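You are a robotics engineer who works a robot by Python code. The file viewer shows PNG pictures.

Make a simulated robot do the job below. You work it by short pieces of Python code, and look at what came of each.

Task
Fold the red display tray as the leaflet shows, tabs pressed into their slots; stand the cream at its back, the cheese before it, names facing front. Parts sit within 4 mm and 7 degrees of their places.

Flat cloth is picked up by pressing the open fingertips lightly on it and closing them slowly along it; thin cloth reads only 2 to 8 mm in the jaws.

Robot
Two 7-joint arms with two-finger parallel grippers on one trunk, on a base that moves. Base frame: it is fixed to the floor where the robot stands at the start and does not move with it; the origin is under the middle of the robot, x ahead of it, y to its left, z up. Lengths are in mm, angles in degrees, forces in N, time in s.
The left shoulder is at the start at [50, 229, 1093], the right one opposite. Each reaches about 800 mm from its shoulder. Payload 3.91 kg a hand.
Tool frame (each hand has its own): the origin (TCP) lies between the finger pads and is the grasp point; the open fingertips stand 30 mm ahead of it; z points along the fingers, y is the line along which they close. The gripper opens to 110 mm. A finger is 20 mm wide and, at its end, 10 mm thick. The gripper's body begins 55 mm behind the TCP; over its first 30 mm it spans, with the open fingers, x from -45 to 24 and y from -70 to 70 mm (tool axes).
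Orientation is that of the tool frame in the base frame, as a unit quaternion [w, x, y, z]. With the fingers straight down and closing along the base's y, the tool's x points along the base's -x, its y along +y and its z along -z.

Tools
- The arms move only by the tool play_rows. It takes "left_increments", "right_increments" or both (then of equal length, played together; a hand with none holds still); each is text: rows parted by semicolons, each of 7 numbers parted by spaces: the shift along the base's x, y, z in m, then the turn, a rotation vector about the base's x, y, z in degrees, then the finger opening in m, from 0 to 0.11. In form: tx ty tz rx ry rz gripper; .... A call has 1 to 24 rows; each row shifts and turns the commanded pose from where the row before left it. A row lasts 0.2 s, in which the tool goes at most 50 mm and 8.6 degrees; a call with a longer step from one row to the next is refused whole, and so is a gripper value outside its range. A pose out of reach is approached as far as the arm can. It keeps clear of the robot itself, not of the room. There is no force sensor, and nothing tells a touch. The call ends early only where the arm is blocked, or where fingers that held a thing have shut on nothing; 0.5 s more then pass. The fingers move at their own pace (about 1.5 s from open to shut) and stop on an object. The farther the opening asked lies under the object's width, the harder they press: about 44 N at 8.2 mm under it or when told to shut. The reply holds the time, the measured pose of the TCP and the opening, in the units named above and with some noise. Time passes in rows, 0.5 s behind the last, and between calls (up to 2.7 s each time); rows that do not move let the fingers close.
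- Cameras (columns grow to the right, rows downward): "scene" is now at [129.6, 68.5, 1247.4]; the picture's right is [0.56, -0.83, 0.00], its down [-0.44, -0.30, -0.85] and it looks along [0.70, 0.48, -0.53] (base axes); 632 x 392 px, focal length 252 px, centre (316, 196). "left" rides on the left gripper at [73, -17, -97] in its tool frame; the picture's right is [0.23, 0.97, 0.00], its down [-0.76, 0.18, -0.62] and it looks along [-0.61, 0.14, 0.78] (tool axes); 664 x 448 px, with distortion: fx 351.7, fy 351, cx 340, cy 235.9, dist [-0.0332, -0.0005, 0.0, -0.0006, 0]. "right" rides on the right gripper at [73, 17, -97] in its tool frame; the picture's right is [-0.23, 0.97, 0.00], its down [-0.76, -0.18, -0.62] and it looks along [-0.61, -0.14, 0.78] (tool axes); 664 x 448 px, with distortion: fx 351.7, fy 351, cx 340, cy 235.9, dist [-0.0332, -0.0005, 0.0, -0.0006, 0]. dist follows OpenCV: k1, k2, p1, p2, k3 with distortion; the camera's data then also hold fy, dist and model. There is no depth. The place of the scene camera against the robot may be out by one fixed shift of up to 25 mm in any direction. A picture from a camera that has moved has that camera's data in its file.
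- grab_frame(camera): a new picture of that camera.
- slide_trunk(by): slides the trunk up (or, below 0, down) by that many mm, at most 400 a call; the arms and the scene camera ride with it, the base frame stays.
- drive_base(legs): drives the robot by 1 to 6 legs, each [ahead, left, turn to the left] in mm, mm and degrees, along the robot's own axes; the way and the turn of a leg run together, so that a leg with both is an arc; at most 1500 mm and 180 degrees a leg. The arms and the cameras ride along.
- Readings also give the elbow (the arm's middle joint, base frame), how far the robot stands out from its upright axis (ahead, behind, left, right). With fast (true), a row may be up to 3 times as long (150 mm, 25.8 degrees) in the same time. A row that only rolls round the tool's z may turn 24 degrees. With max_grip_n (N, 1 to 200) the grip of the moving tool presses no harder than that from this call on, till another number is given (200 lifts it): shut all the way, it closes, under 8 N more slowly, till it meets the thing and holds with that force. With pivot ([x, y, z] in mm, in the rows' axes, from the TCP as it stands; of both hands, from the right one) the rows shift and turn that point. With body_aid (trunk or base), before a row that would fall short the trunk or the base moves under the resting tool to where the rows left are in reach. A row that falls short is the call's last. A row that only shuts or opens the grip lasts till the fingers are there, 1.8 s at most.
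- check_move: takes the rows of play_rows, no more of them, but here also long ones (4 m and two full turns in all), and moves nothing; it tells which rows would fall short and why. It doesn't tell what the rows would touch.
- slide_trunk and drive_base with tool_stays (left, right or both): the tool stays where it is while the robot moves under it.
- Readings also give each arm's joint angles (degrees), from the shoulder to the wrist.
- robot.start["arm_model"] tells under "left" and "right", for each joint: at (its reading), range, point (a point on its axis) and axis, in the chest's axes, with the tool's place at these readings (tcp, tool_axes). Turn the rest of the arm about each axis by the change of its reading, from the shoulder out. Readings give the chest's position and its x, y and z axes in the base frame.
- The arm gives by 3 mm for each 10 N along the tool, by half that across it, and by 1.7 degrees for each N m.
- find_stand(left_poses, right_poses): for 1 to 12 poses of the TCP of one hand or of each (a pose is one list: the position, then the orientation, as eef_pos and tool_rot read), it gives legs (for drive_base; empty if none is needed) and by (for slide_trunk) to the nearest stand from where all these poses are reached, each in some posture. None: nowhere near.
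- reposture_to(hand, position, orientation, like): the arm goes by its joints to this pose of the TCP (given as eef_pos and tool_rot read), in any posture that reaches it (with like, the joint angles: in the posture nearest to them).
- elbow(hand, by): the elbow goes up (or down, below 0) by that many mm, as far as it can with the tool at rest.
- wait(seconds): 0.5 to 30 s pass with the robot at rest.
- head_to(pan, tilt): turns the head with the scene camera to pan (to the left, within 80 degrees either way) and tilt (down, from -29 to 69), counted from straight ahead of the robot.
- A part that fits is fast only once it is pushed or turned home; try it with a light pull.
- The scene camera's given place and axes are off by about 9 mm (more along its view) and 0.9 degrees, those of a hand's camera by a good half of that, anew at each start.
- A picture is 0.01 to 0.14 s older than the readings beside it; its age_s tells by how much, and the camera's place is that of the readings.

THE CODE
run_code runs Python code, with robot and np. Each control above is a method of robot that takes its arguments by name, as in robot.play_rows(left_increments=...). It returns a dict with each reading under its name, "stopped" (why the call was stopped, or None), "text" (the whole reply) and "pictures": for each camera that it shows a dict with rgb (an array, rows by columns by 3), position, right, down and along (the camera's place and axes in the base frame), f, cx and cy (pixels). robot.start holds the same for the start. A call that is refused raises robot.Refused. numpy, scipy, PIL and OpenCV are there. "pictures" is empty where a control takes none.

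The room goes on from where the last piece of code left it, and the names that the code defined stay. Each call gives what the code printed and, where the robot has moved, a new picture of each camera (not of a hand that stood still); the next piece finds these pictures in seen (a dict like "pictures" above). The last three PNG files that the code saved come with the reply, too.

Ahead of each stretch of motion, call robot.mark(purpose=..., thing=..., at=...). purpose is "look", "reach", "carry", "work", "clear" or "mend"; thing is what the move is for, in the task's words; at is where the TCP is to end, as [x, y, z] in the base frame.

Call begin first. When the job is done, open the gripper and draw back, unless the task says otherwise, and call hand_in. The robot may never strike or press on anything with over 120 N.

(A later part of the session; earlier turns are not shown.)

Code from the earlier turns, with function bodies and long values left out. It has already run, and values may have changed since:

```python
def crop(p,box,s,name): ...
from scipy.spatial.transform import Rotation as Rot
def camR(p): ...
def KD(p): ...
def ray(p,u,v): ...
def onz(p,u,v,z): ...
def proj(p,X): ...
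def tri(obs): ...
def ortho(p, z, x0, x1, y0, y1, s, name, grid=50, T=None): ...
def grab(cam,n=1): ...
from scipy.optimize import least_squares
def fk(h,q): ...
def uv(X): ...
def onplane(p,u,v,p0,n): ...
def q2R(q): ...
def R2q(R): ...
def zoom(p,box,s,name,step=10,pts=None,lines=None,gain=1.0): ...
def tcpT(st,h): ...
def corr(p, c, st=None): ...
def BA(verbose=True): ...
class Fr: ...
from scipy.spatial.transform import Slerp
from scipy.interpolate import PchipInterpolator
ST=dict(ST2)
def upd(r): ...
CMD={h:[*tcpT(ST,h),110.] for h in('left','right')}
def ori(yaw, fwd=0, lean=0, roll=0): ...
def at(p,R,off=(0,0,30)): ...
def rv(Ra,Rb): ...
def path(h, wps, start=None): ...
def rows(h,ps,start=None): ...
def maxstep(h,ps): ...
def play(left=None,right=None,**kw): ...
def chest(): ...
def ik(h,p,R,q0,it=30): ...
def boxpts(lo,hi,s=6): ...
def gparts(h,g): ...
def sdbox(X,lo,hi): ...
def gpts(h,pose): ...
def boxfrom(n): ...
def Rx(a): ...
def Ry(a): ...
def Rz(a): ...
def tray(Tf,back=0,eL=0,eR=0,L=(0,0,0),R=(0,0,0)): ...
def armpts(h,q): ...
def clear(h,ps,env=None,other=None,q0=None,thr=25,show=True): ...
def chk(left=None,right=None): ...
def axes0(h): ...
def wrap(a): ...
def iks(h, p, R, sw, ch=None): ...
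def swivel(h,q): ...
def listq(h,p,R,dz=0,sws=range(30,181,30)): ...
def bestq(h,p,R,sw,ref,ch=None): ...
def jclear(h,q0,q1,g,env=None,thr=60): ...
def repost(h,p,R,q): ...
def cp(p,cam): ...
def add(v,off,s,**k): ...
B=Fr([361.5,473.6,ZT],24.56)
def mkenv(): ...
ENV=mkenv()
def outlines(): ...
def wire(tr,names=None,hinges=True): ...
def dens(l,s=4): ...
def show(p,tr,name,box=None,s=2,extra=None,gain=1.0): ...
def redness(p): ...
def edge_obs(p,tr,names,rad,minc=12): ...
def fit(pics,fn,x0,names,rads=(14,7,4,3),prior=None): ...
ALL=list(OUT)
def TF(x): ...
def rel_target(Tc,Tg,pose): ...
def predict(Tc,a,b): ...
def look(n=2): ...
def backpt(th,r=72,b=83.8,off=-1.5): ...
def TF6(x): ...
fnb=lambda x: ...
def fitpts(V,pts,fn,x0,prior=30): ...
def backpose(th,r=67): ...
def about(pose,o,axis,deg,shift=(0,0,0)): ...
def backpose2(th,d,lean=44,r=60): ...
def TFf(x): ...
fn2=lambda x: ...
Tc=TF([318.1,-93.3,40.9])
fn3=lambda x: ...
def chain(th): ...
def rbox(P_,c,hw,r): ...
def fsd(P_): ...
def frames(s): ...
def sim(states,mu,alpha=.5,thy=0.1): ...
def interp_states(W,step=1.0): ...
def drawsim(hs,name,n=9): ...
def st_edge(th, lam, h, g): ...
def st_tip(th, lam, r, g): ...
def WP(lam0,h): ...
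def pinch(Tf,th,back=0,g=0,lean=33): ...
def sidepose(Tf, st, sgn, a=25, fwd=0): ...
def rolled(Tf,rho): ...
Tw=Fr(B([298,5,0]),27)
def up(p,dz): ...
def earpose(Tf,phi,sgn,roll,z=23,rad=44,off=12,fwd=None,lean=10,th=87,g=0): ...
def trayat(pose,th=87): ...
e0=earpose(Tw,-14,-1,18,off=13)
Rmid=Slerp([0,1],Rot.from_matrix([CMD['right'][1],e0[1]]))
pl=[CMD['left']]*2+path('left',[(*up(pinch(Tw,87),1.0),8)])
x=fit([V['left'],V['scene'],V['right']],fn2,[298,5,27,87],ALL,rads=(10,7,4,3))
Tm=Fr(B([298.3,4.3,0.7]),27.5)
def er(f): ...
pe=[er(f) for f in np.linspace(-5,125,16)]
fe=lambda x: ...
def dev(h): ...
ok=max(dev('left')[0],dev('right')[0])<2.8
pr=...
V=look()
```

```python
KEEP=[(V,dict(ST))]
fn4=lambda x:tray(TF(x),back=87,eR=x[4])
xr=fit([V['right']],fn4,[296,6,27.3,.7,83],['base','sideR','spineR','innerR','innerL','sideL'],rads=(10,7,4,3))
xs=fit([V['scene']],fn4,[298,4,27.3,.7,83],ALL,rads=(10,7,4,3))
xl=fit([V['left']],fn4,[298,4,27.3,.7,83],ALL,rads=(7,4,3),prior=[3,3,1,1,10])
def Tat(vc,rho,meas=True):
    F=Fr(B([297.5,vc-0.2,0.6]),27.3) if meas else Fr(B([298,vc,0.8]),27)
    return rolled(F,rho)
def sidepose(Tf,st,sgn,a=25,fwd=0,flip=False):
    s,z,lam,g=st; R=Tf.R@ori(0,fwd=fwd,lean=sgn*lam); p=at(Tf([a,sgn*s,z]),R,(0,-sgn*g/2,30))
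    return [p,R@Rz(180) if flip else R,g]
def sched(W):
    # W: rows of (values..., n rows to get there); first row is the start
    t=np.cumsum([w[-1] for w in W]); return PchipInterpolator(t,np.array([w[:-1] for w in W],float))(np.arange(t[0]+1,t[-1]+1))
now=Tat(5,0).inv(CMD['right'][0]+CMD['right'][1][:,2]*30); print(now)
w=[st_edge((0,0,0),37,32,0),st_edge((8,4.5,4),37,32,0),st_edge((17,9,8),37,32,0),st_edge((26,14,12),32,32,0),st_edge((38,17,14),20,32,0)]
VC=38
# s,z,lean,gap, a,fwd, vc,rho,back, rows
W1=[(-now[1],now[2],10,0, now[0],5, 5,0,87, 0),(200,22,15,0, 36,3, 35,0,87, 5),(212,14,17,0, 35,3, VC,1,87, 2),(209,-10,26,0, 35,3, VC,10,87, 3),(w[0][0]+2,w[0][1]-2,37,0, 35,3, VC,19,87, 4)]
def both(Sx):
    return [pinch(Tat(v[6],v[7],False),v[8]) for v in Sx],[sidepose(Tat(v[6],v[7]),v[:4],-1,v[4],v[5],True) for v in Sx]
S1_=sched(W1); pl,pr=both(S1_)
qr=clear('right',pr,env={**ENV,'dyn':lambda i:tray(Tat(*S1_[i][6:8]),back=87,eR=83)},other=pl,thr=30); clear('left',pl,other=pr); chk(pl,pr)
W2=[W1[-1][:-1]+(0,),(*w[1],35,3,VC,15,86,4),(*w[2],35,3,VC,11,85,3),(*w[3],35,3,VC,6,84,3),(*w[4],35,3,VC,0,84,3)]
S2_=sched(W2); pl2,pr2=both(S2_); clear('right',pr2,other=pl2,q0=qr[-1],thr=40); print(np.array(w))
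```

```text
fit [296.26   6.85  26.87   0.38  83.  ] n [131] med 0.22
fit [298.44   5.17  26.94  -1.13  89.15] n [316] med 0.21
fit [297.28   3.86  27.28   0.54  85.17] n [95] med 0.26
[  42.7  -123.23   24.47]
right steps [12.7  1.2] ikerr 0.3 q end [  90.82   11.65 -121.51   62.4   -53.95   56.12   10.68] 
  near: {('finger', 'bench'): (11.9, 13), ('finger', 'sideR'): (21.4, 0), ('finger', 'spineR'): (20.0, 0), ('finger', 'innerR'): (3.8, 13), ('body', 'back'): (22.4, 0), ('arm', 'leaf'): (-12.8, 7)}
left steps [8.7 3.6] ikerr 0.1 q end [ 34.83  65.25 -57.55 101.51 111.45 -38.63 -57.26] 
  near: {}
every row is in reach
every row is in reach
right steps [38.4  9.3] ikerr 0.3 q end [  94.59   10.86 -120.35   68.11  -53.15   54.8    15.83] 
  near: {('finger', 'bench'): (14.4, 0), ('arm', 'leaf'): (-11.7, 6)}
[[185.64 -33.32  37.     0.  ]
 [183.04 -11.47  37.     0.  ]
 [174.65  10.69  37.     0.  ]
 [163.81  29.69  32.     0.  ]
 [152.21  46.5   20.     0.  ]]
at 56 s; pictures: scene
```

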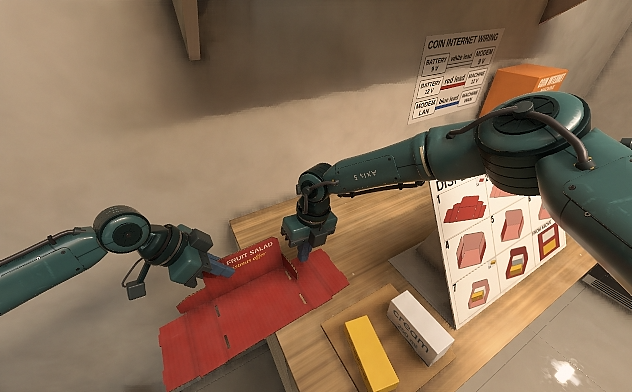

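```python
def Tat(vc,rho,meas=True):
    F=Fr(B([297,vc+1.2,0.5]),27.0) if meas else Fr(B([298,vc,0.8]),27)
    return rolled(F,rho)
VC=42
now=Tat(5,0).inv(CMD['right'][0]+CMD['right'][1][:,2]*30)
W1=[(-now[1],now[2],10,0, now[0],5, 5,0,87, 0),(200,22,3,0, 36,3, 38,0,87, 5),(214,15,4,0, 35,3, VC,2,87, 2),(211,-9,19,0, 35,3, VC,14,87, 3),(w[0][0]+2,w[0][1]-2,37,0, 35,3, VC,27,87, 4)]
S1_=sched(W1); pl,pr=both(S1_)
qr=clear('right',pr,env={**ENV,'dyn':lambda i:tray(Tat(*S1_[i][6:8]),back=87,eR=83)},other=pl,thr=40); clear('left',pl,other=pr); chk(pl,pr)
W2=[W1[-1][:-1]+(0,),(*w[1],35,3,VC,25,86,4),(*w[2],35,3,VC,22,85,3),(*w[3],35,3,VC,15,84,3),(*w[4],35,3,VC,4,84,3),(*st_tip((55,20,15),17,12,25),30,3,VC,0,85,3),(*st_tip((75,25,17),17,12,45),27,3,VC,0,88,3)]
S2_=sched(W2); pl2,pr2=both(S2_); clear('right',pr2,other=pl2,q0=qr[-1],thr=40);
```

```text
right steps [9.3 2.6] ikerr 0.2 q end [  96.97    7.89 -126.02   67.26  -57.86   55.7    20.49] 
  near: {('finger', 'bench'): (20.5, 6), ('finger', 'sideR'): (21.4, 0), ('finger', 'spineR'): (20.5, 0), ('finger', 'innerR'): (3.8, 13), ('body', 'back'): (18.4, 0), ('arm', 'leaf'): (32.5, 13)}
left steps [10.1  4.6] ikerr 0.3 q end [ 25.47  63.61 -51.28  96.34 127.07 -37.71 -77.09] 
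  near: {}
every row is in reach
every row is in reach
right steps [27.6  3.1] ikerr 0.1 q end [  98.63    7.87 -122.42   73.82  -55.37   52.38   24.51] 
  near: {('finger', 'bench'): (35.5, 0), ('arm', 'leaf'): (34.8, 0)}
at 56 s; pictures: scene
```

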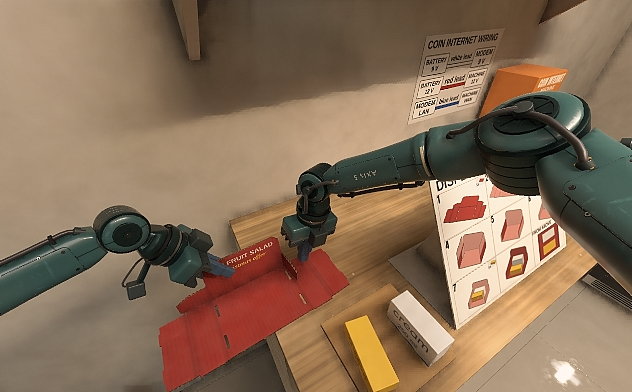

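```python
robot.mark(purpose='reach',thing='right side wall of the red display tray',at=[float(v) for v in pr[-1][0]])
r=play(left=pl,right=pr)
V=look(); KEEP.append((V,dict(ST)))
tr=tray(Tat(VC,27),back=87,eR=83)
def show3(tr,box=(100,160,380,392)): show(V['right'],tr,'a.png');show(V['left'],tr,'b.png');show(V['scene'],tr,'c.png',box=box,s=4.5)
show3(tr)
```

```text
left tcp [644.1 736.6 873. ] err [-1.02  0.36  0.11] [-0.23  0.09 -0.22] gap 2.0 q [24.5, 63.0, -49.8, 95.9, 126.4, -38.8, -76.9] elbow(bench) [182.16 495.08 228.2 ]
right tcp [730.5 479.3 904.9] err [-1.1  -0.41  0.58] [-0.24  0.15  0.1 ] gap 0.0 q [94.4, 9.4, -121.3, 67.3, -63.3, 58.4, 22.3] elbow(bench) [  86.7  -296.02  375.3 ]
t 59.3 chest [200.6, 499.7, 1202.9] [("left joints allow a turn about the tool's z of", [100.0, -270.0]), ("right joints allow a turn about the tool's z of", [160.0, -190.0])]
at 59 s; pictures: scene, right, left, a.png, b.png, c.png
```

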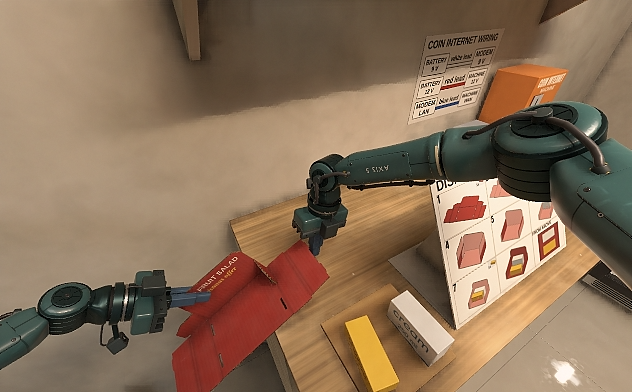

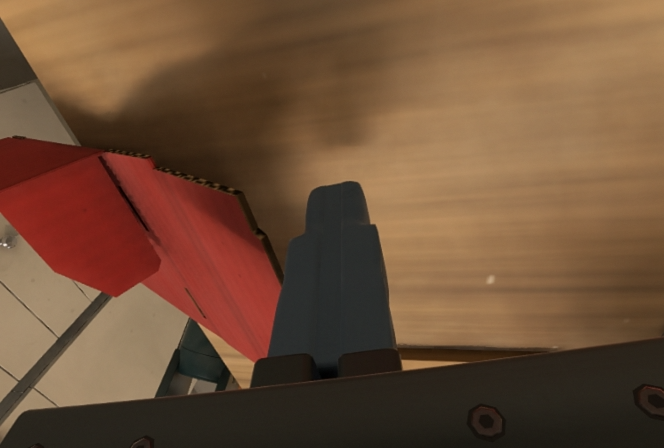

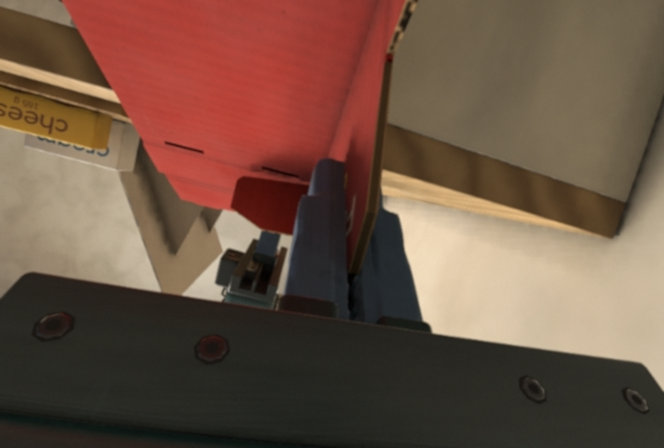

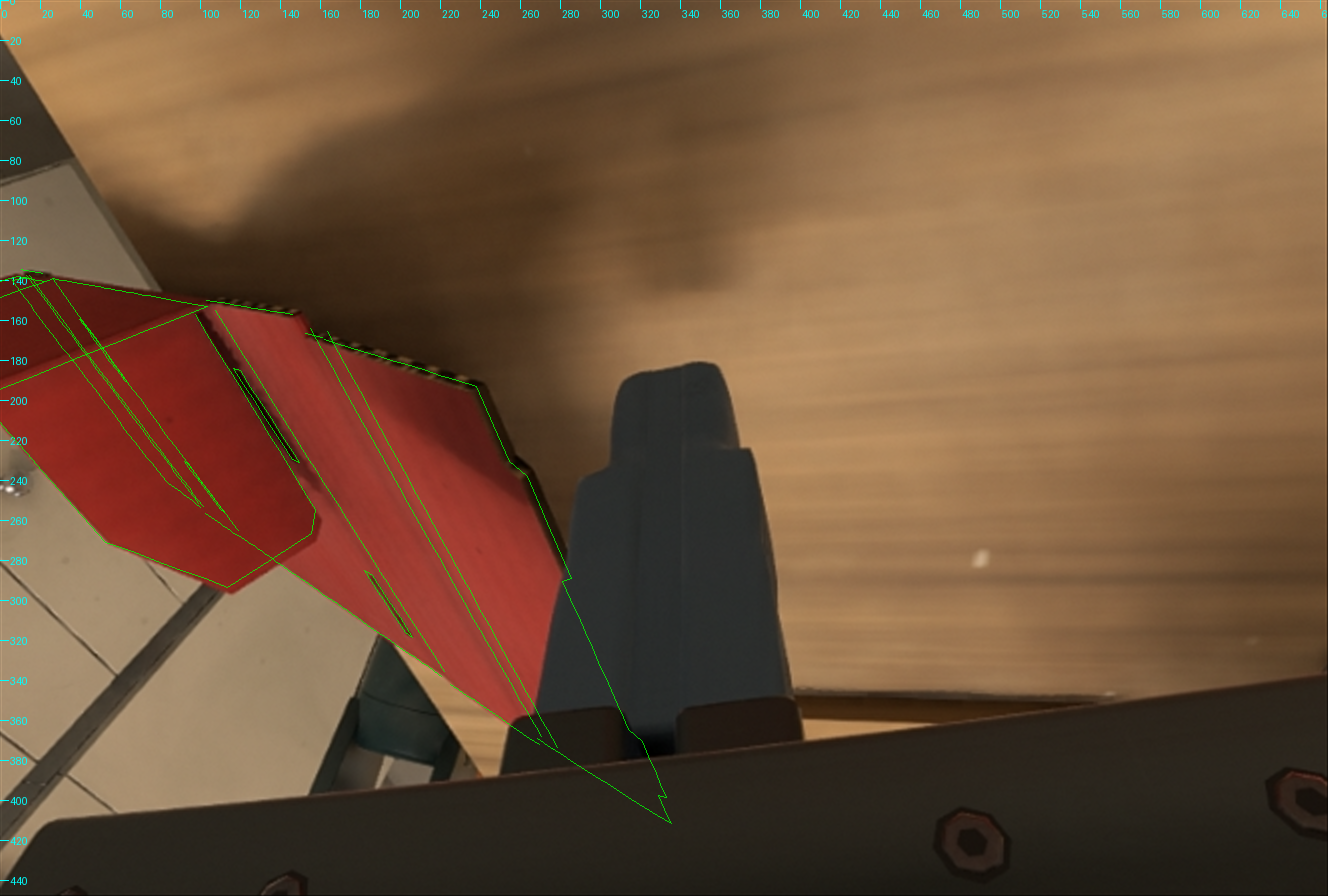

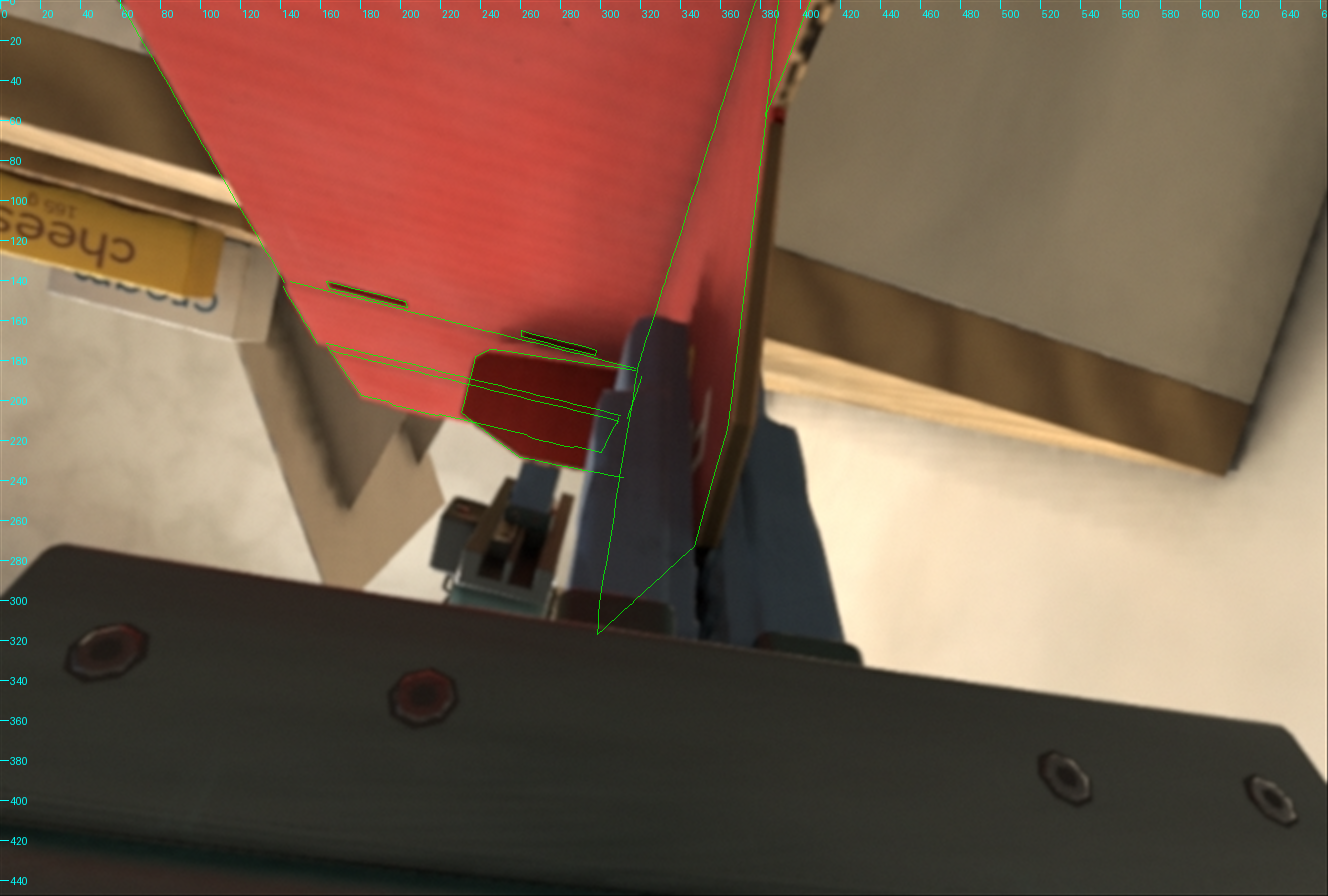

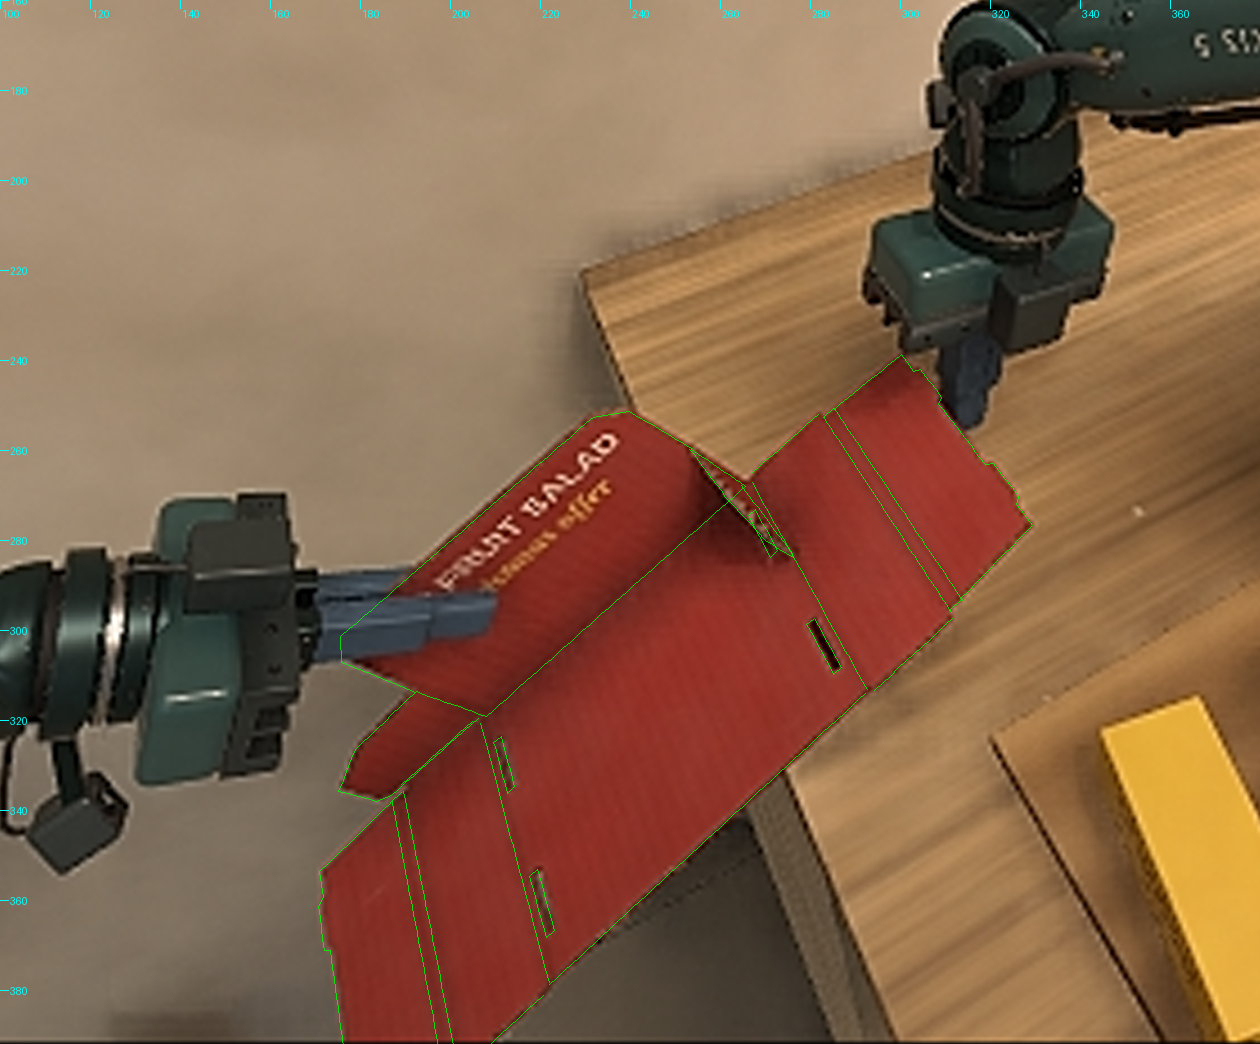

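```python
o,Re,lo,hi=ENV['leaf']; print('leaf axis dist',sdbox((armpts('right',ST['right_joint angles'])-o)@Re,lo,hi).min())
W2=[W1[-1][:-1]+(0,),(*w[1],35,3,VC,26,86.5,4),(*w[2][:2],36,0,35,3,VC,24,86,3),(*w[3][:2],30,0,35,3,VC,17,86,3),(*w[4],35,3,VC,6,86,3)]
S2_=sched(W2); pl,pr=both(S2_); clear('right',pr,other=pl,thr=40)
robot.mark(purpose='work',thing='right side wall of the red display tray',at=[float(v) for v in sidepose(Tat(VC,0),(80.5,16,0,10),-1)[0]])
r=play(left=pl,right=pr)
V=look(); show3(tray(Tat(VC,6),back=86,eR=83,R=(38,17,14)))
```

```text
leaf axis dist 80.73776646389705
right steps [6.7 0.4] ikerr 0.0 q end [  96.19    8.71 -118.53   70.63  -61.38   57.48   25.15] 
  near: {('finger', 'bench'): (36.0, 0), ('arm', 'leaf'): (28.9, 0)}
left tcp [655.5 718.5 913.8] err [ 1.03 -0.67 -0.24] [ 0.18 -0.08 -0.24] gap 2.0 q [48.3, 63.3, -64.3, 104.9, 94.4, -50.5, -34.4] elbow(bench) [222.91 477.67 265.9 ]
right tcp [714.3 513.5 930.4] err [ 0.62 -0.99  2.36] [0.1  0.09 0.12] gap 0.0 q [96.0, 8.9, -118.2, 70.7, -61.7, 57.8, 25.1] elbow(bench) [  85.99 -292.29  386.2 ]
t 62.3 chest [200.6, 499.2, 1202.9] [("left joints allow a turn about the tool's z of", [130.0, -200.0]), ("right joints allow a turn about the tool's z of", [160.0, -200.0])]
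at 62 s; pictures: scene, right, left, a.png, b.png, c.png
```

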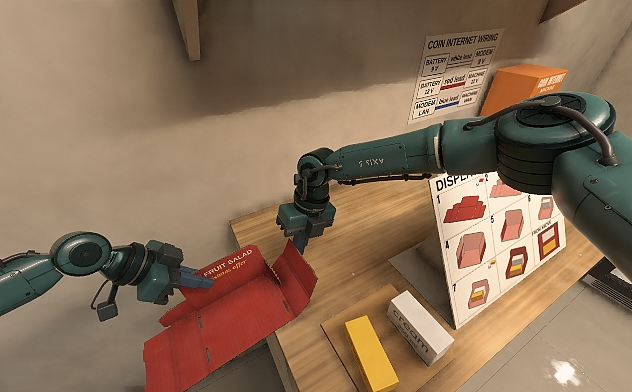

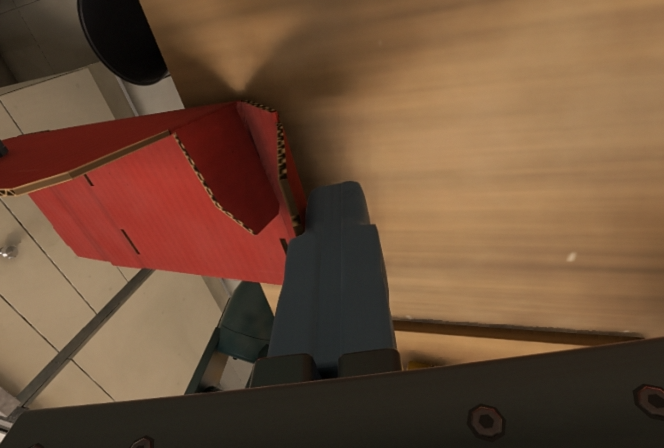

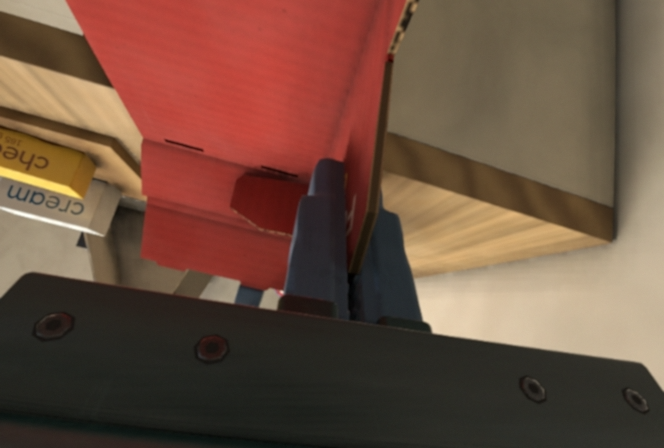

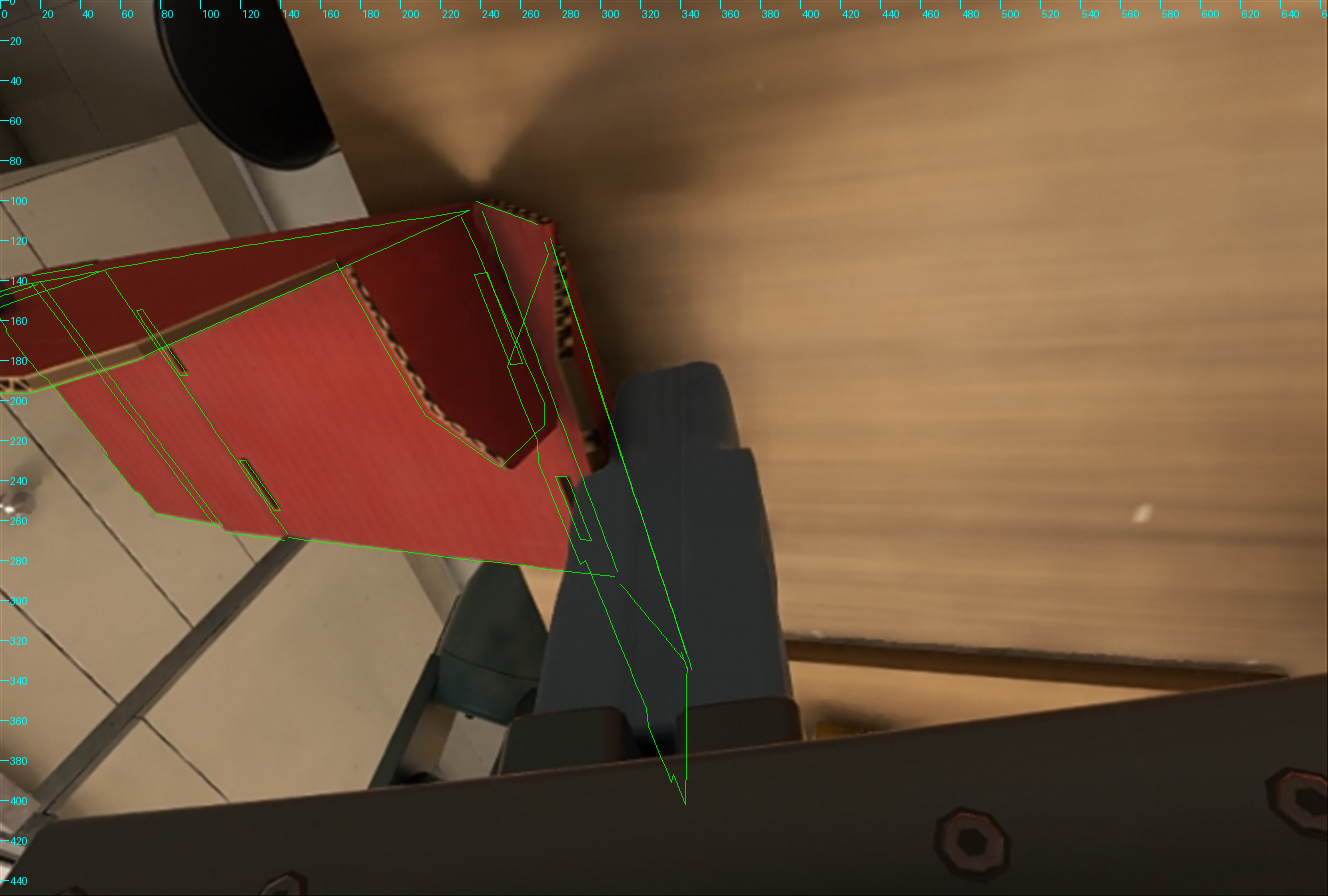

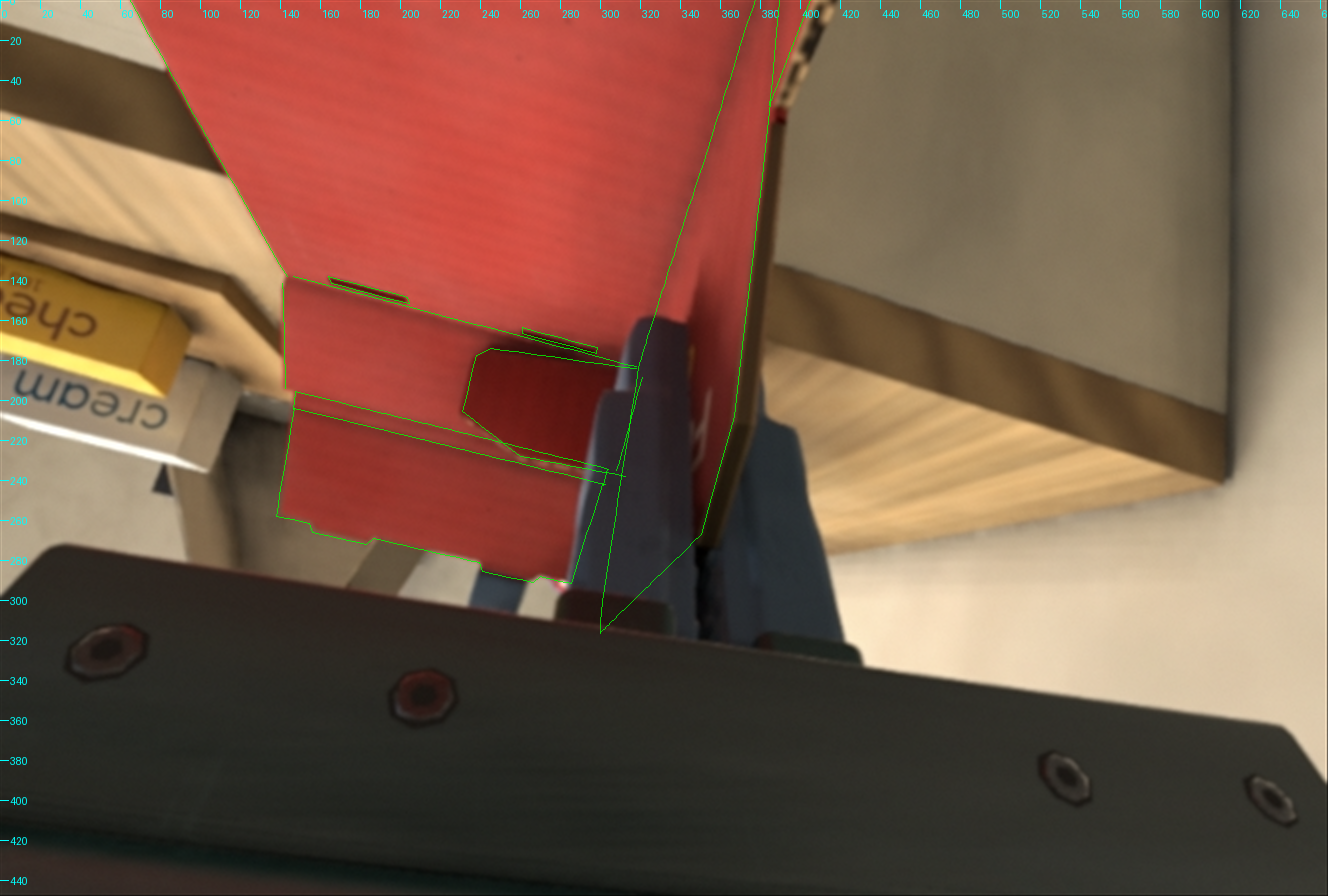

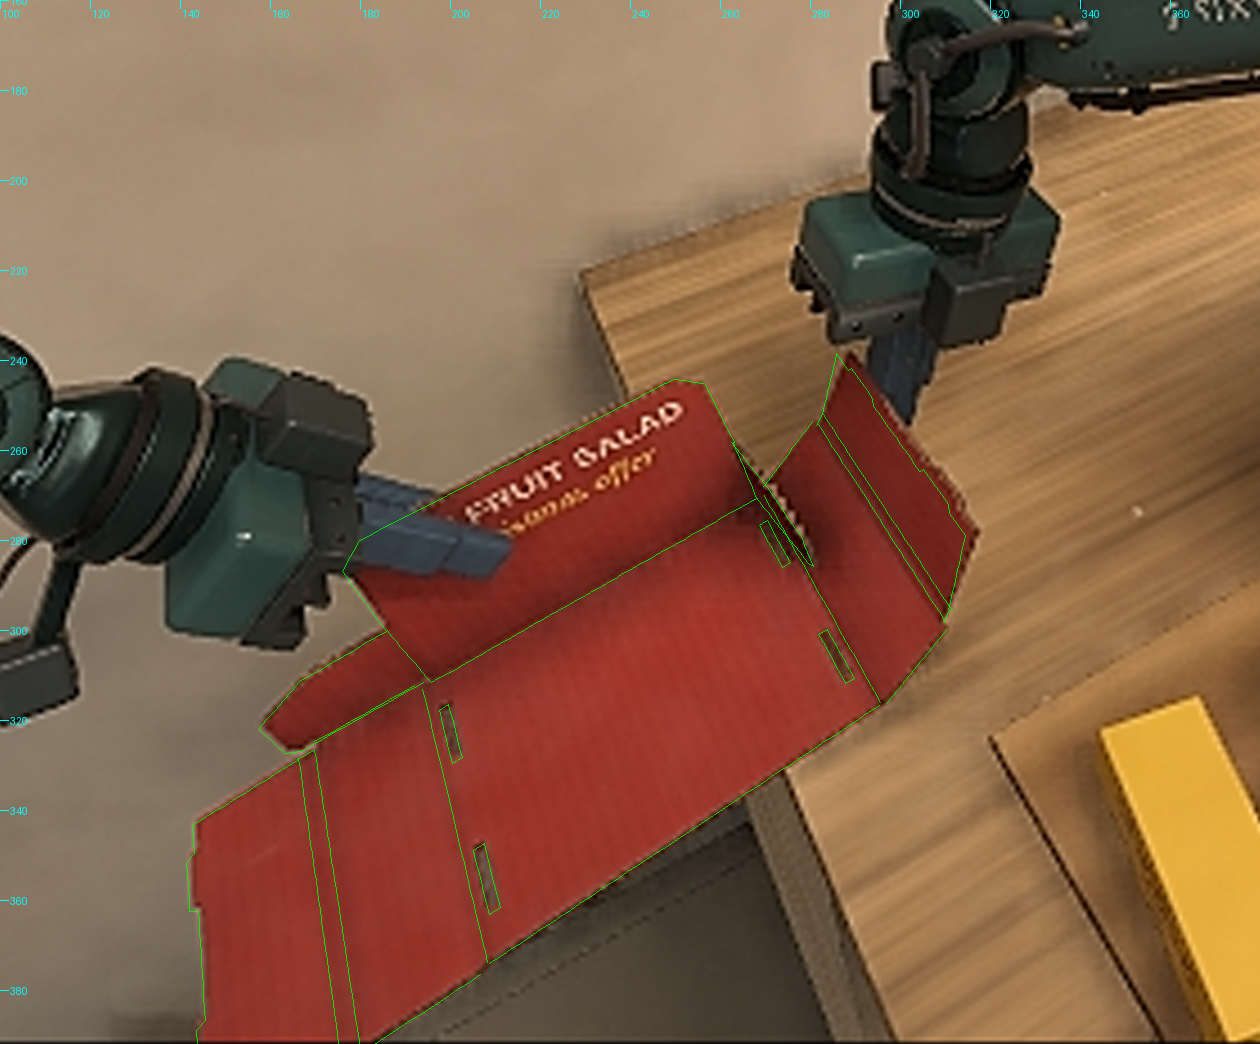

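```python
W3=[W2[-1][:-1]+(0,),(*st_tip((55,20,15),17,12,24),31,3,VC,0,86,4),(*st_tip((75,25,17),17,12,45),27,3,VC,0,86.5,4),(88,64,20,48,25,3,VC,0,87,4)]
S3_=sched(W3); S3_[0,3]=12; S3_[1,3]=15; pl,pr=both(S3_); print(np.round(S3_[:,:4],1)); clear('right',pr,env={**ENV,'back':tray(Tat(VC,0),back=87)['back']},other=pl,thr=40)
r=play(left=pl,right=pr)
V=look()
f5=lambda x:tray(Tat(VC,0),back=87,eR=88,R=x)
x=fit([V['left'],V['scene']],f5,[90,33,22],['sideR','spineR','innerR'],rads=(8,5,3),prior=[10,5,5]); show3(f5(x))
```

```text
[[146.6  49.7  18.9  12. ]
 [141.   52.6  17.9  15. ]
 [135.3  55.2  17.3  18.3]
 [129.5  57.5  17.   24. ]
 [123.4  59.6  17.   30.2]
 [117.1  61.7  17.   36.6]
 [111.   63.3  17.   42. ]
 [105.5  63.9  17.   45. ]
 [100.6  64.   17.3  46.2]
 [ 96.   64.   17.9  47.2]
 [ 91.8  64.   18.9  47.8]
 [ 88.   64.   20.   48. ]]
right steps [4.3 1.1] ikerr 0.1 q end [  94.31    9.47 -116.12   74.14  -60.22   54.1    26.53] 
  near: {('arm', 'leaf'): (36.4, 2), ('finger', 'back'): (33.1, 8)}
left tcp [655.6 711.9 924.8] err [-1.02  0.82  0.45] [-0.09  0.34 -0.6 ] gap 2.0 q [52.8, 61.0, -65.7, 106.4, 88.5, -57.4, -26.9] elbow(bench) [234.1  464.63 269.5 ]
right tcp [690.7 536.8 926.8] err [ 1.31 -2.54  1.36] [ 0.01  0.02 -0.4 ] gap 47.1 q [94.2, 9.9, -116.0, 74.4, -60.6, 54.0, 26.8] elbow(bench) [  84.57 -295.16  375.4 ]
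t 65.1 chest [200.7, 499.4, 1202.9] [("left joints allow a turn about the tool's z of", [140.0, -190.0]), ("right joints allow a turn about the tool's z of", [170.0, -200.0])]
fit [97.05 -1.93 22.72] n [16, 24] med 0.67
at 65 s; pictures: scene, right, left, a.png, b.png, c.png
```

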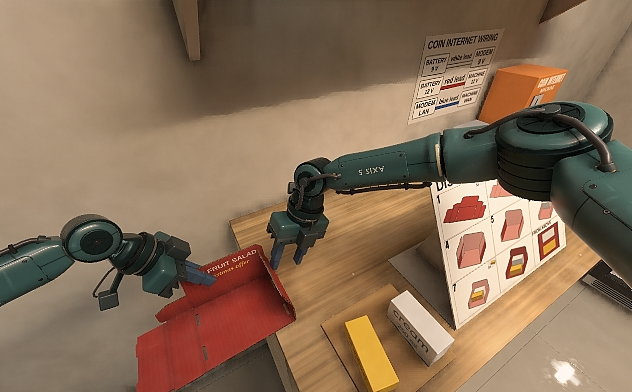

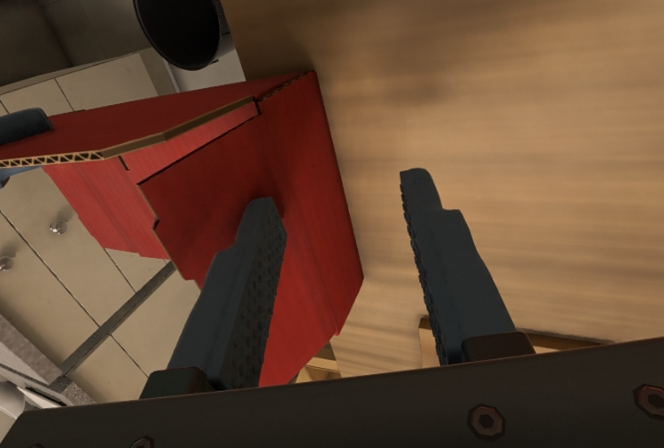

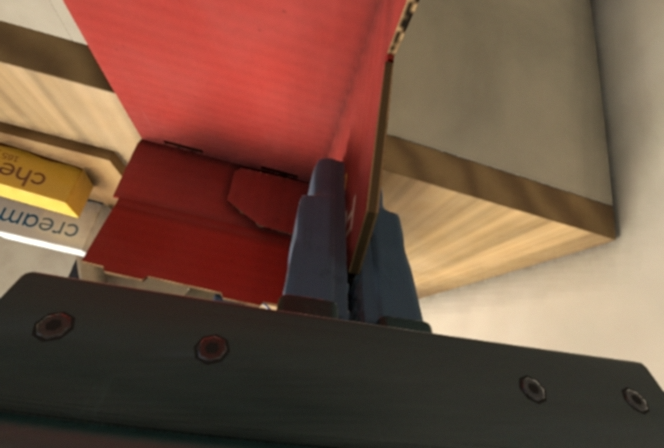

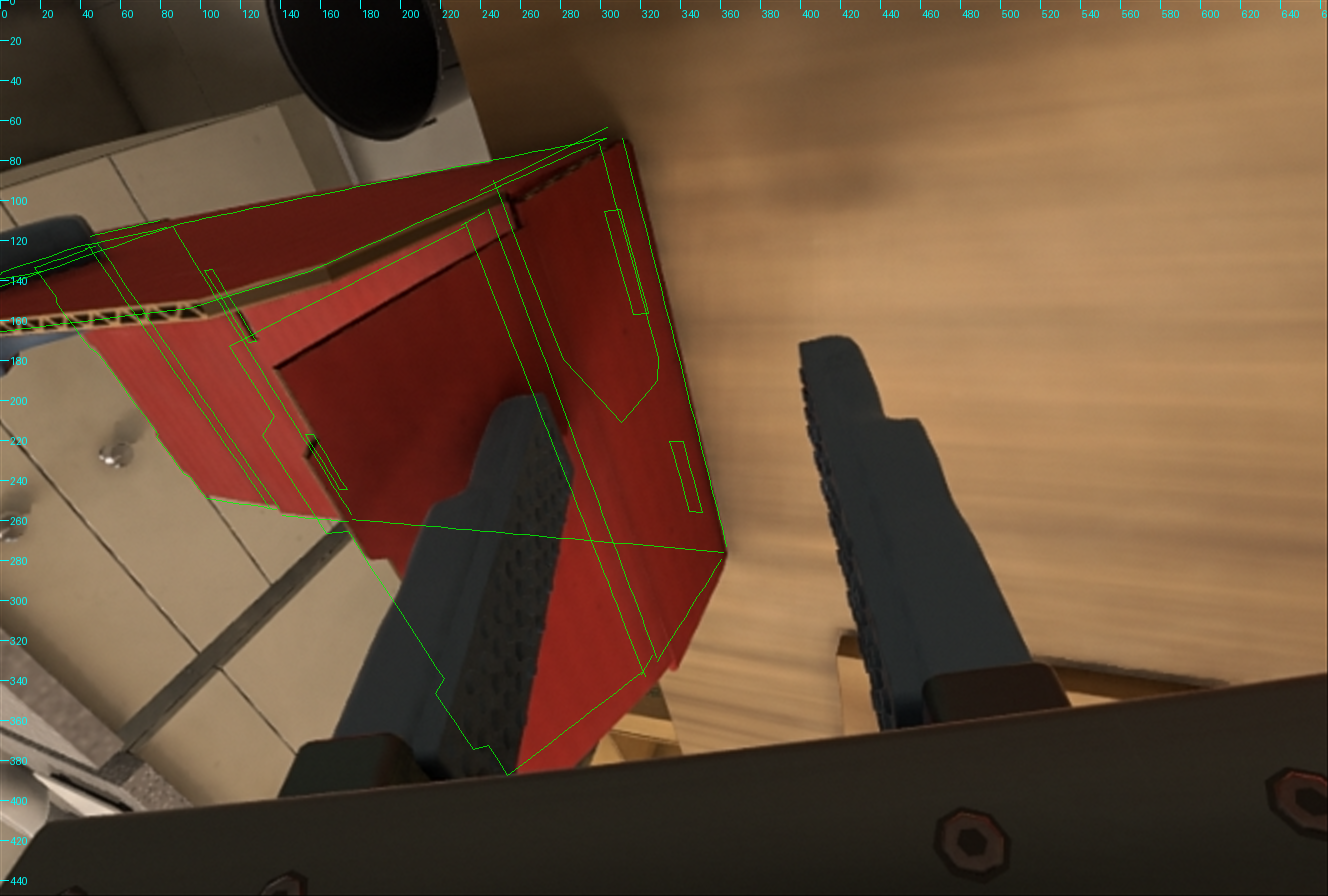

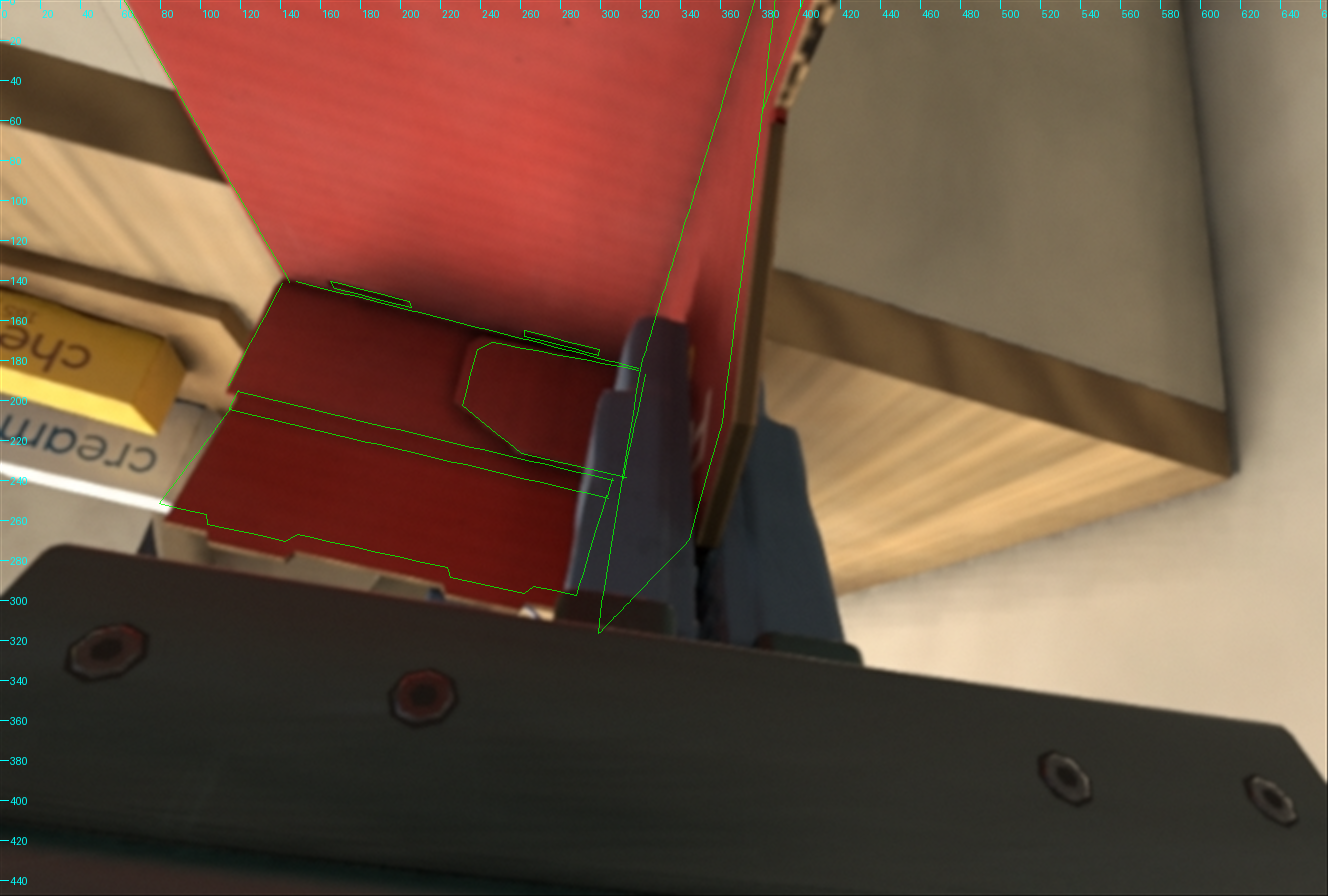

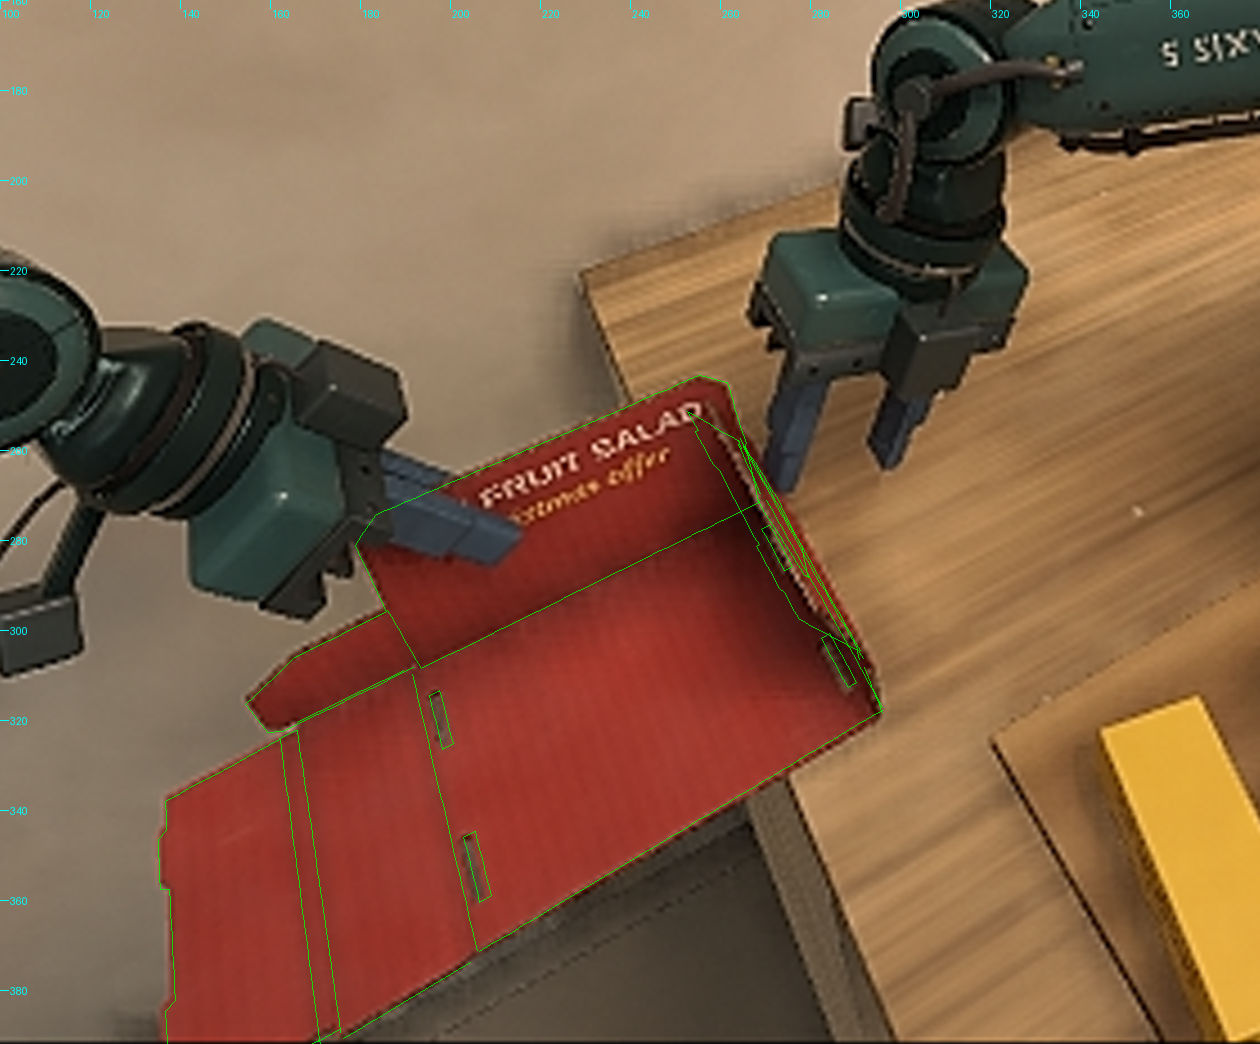

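```python
def fitpts(V,pts,fn,x0,prior=30):
    def res(x):
        tr=fn(x); return np.r_[np.concatenate([proj(V[c],tr[n][0]+tr[n][1]@(list(l)+[1.3])[:3])[0]-o for c,n,l,o in pts]),(x-x0)/np.array(prior)]
    s=least_squares(res,np.array(x0,float),loss='soft_l1',f_scale=2); print(s.x,np.round(s.fun[:2*len(pts)],1)); return s.x
def Tsh(F,d):
    G=Fr(F.o+F.R@np.array(d[:3]),F.ang); G.R=F.R@(Rot.from_rotvec(np.radians(d[3:6])).as_matrix() if len(d)>3 else np.eye(3)); return G
f6=lambda x:tray(Tsh(Tat(VC,0),x[:3]),back=87,eR=88,R=(x[3],x[4]*.6,x[4]*.4))
pts=[('left','innerR',(-61.3,-44.4),(83,260)),('left','sideR',(-68.3,-48),(114,196)),('left','base',(-66.5,-87.5),(142,139)),('right','innerR',(61.3,-44.4,-1.3),(138,184)),('right','sideR',(-68.3,-48,-1.3),(338,333)),('right','back',(91.5,-83.3),(164,140)),('right','back',(103,-71.7),(103,159)),('scene','innerR',(-61.3,-44.4),(283,298)),('scene','innerR',(61.3,-44.4),(256.5,249.5))]
x=fitpts(V,pts,f6,[0,0,0,90,22],prior=[3,3,2,30,30]); tr=f6(x)
t,Rm=tcpT(ST,'right')
for c in([0,23.5,30],[0,31.5,30],[0,33.5,28]): print((t+Rm@c-tr['innerR'][0])@tr['innerR'][1],Tat(VC,0).inv(t+Rm@c))
zoom(V['right'],(100,50,400,350),4,'b.png',gain=2.2)
Wa=WP(37,32)[:7]+[(93,64,20,48),(97,72,20,48),(93,82,20,48),(80,82,21,50),(68,75,24,52),(60,64,28,50),(57,54,27,44),(57,44,20,38),(62,32,10,30),(72,22,3,19),(80.5,18,0,10)]
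hs=[sim(interp_states(Wa),mu,.5,.1) for mu in(.3,.5,.8,1.2)]; hs=[h[len(h)//3:] for h in hs]; drawsim(hs,'a.png')
```

```text
[-2.09 -0.7  -1.05 93.85 12.66] [ 0.4 -0.2 -0.5 -3.1  0.7  0.3 -0.8 -1.3  1.   0.7 -1.   0.8  0.9  0.4
  0.4 -3.2  1.3 -0.4]
[ 27.01  21.14 -46.37] [  24.92 -135.49   49.11]
[ 26.95  25.91 -52.8 ] [  24.87 -143.01   46.37]
[ 26.83  25.49 -55.59] [  24.75 -145.57   47.56]
at 65 s; pictures: b.png, a.png
```

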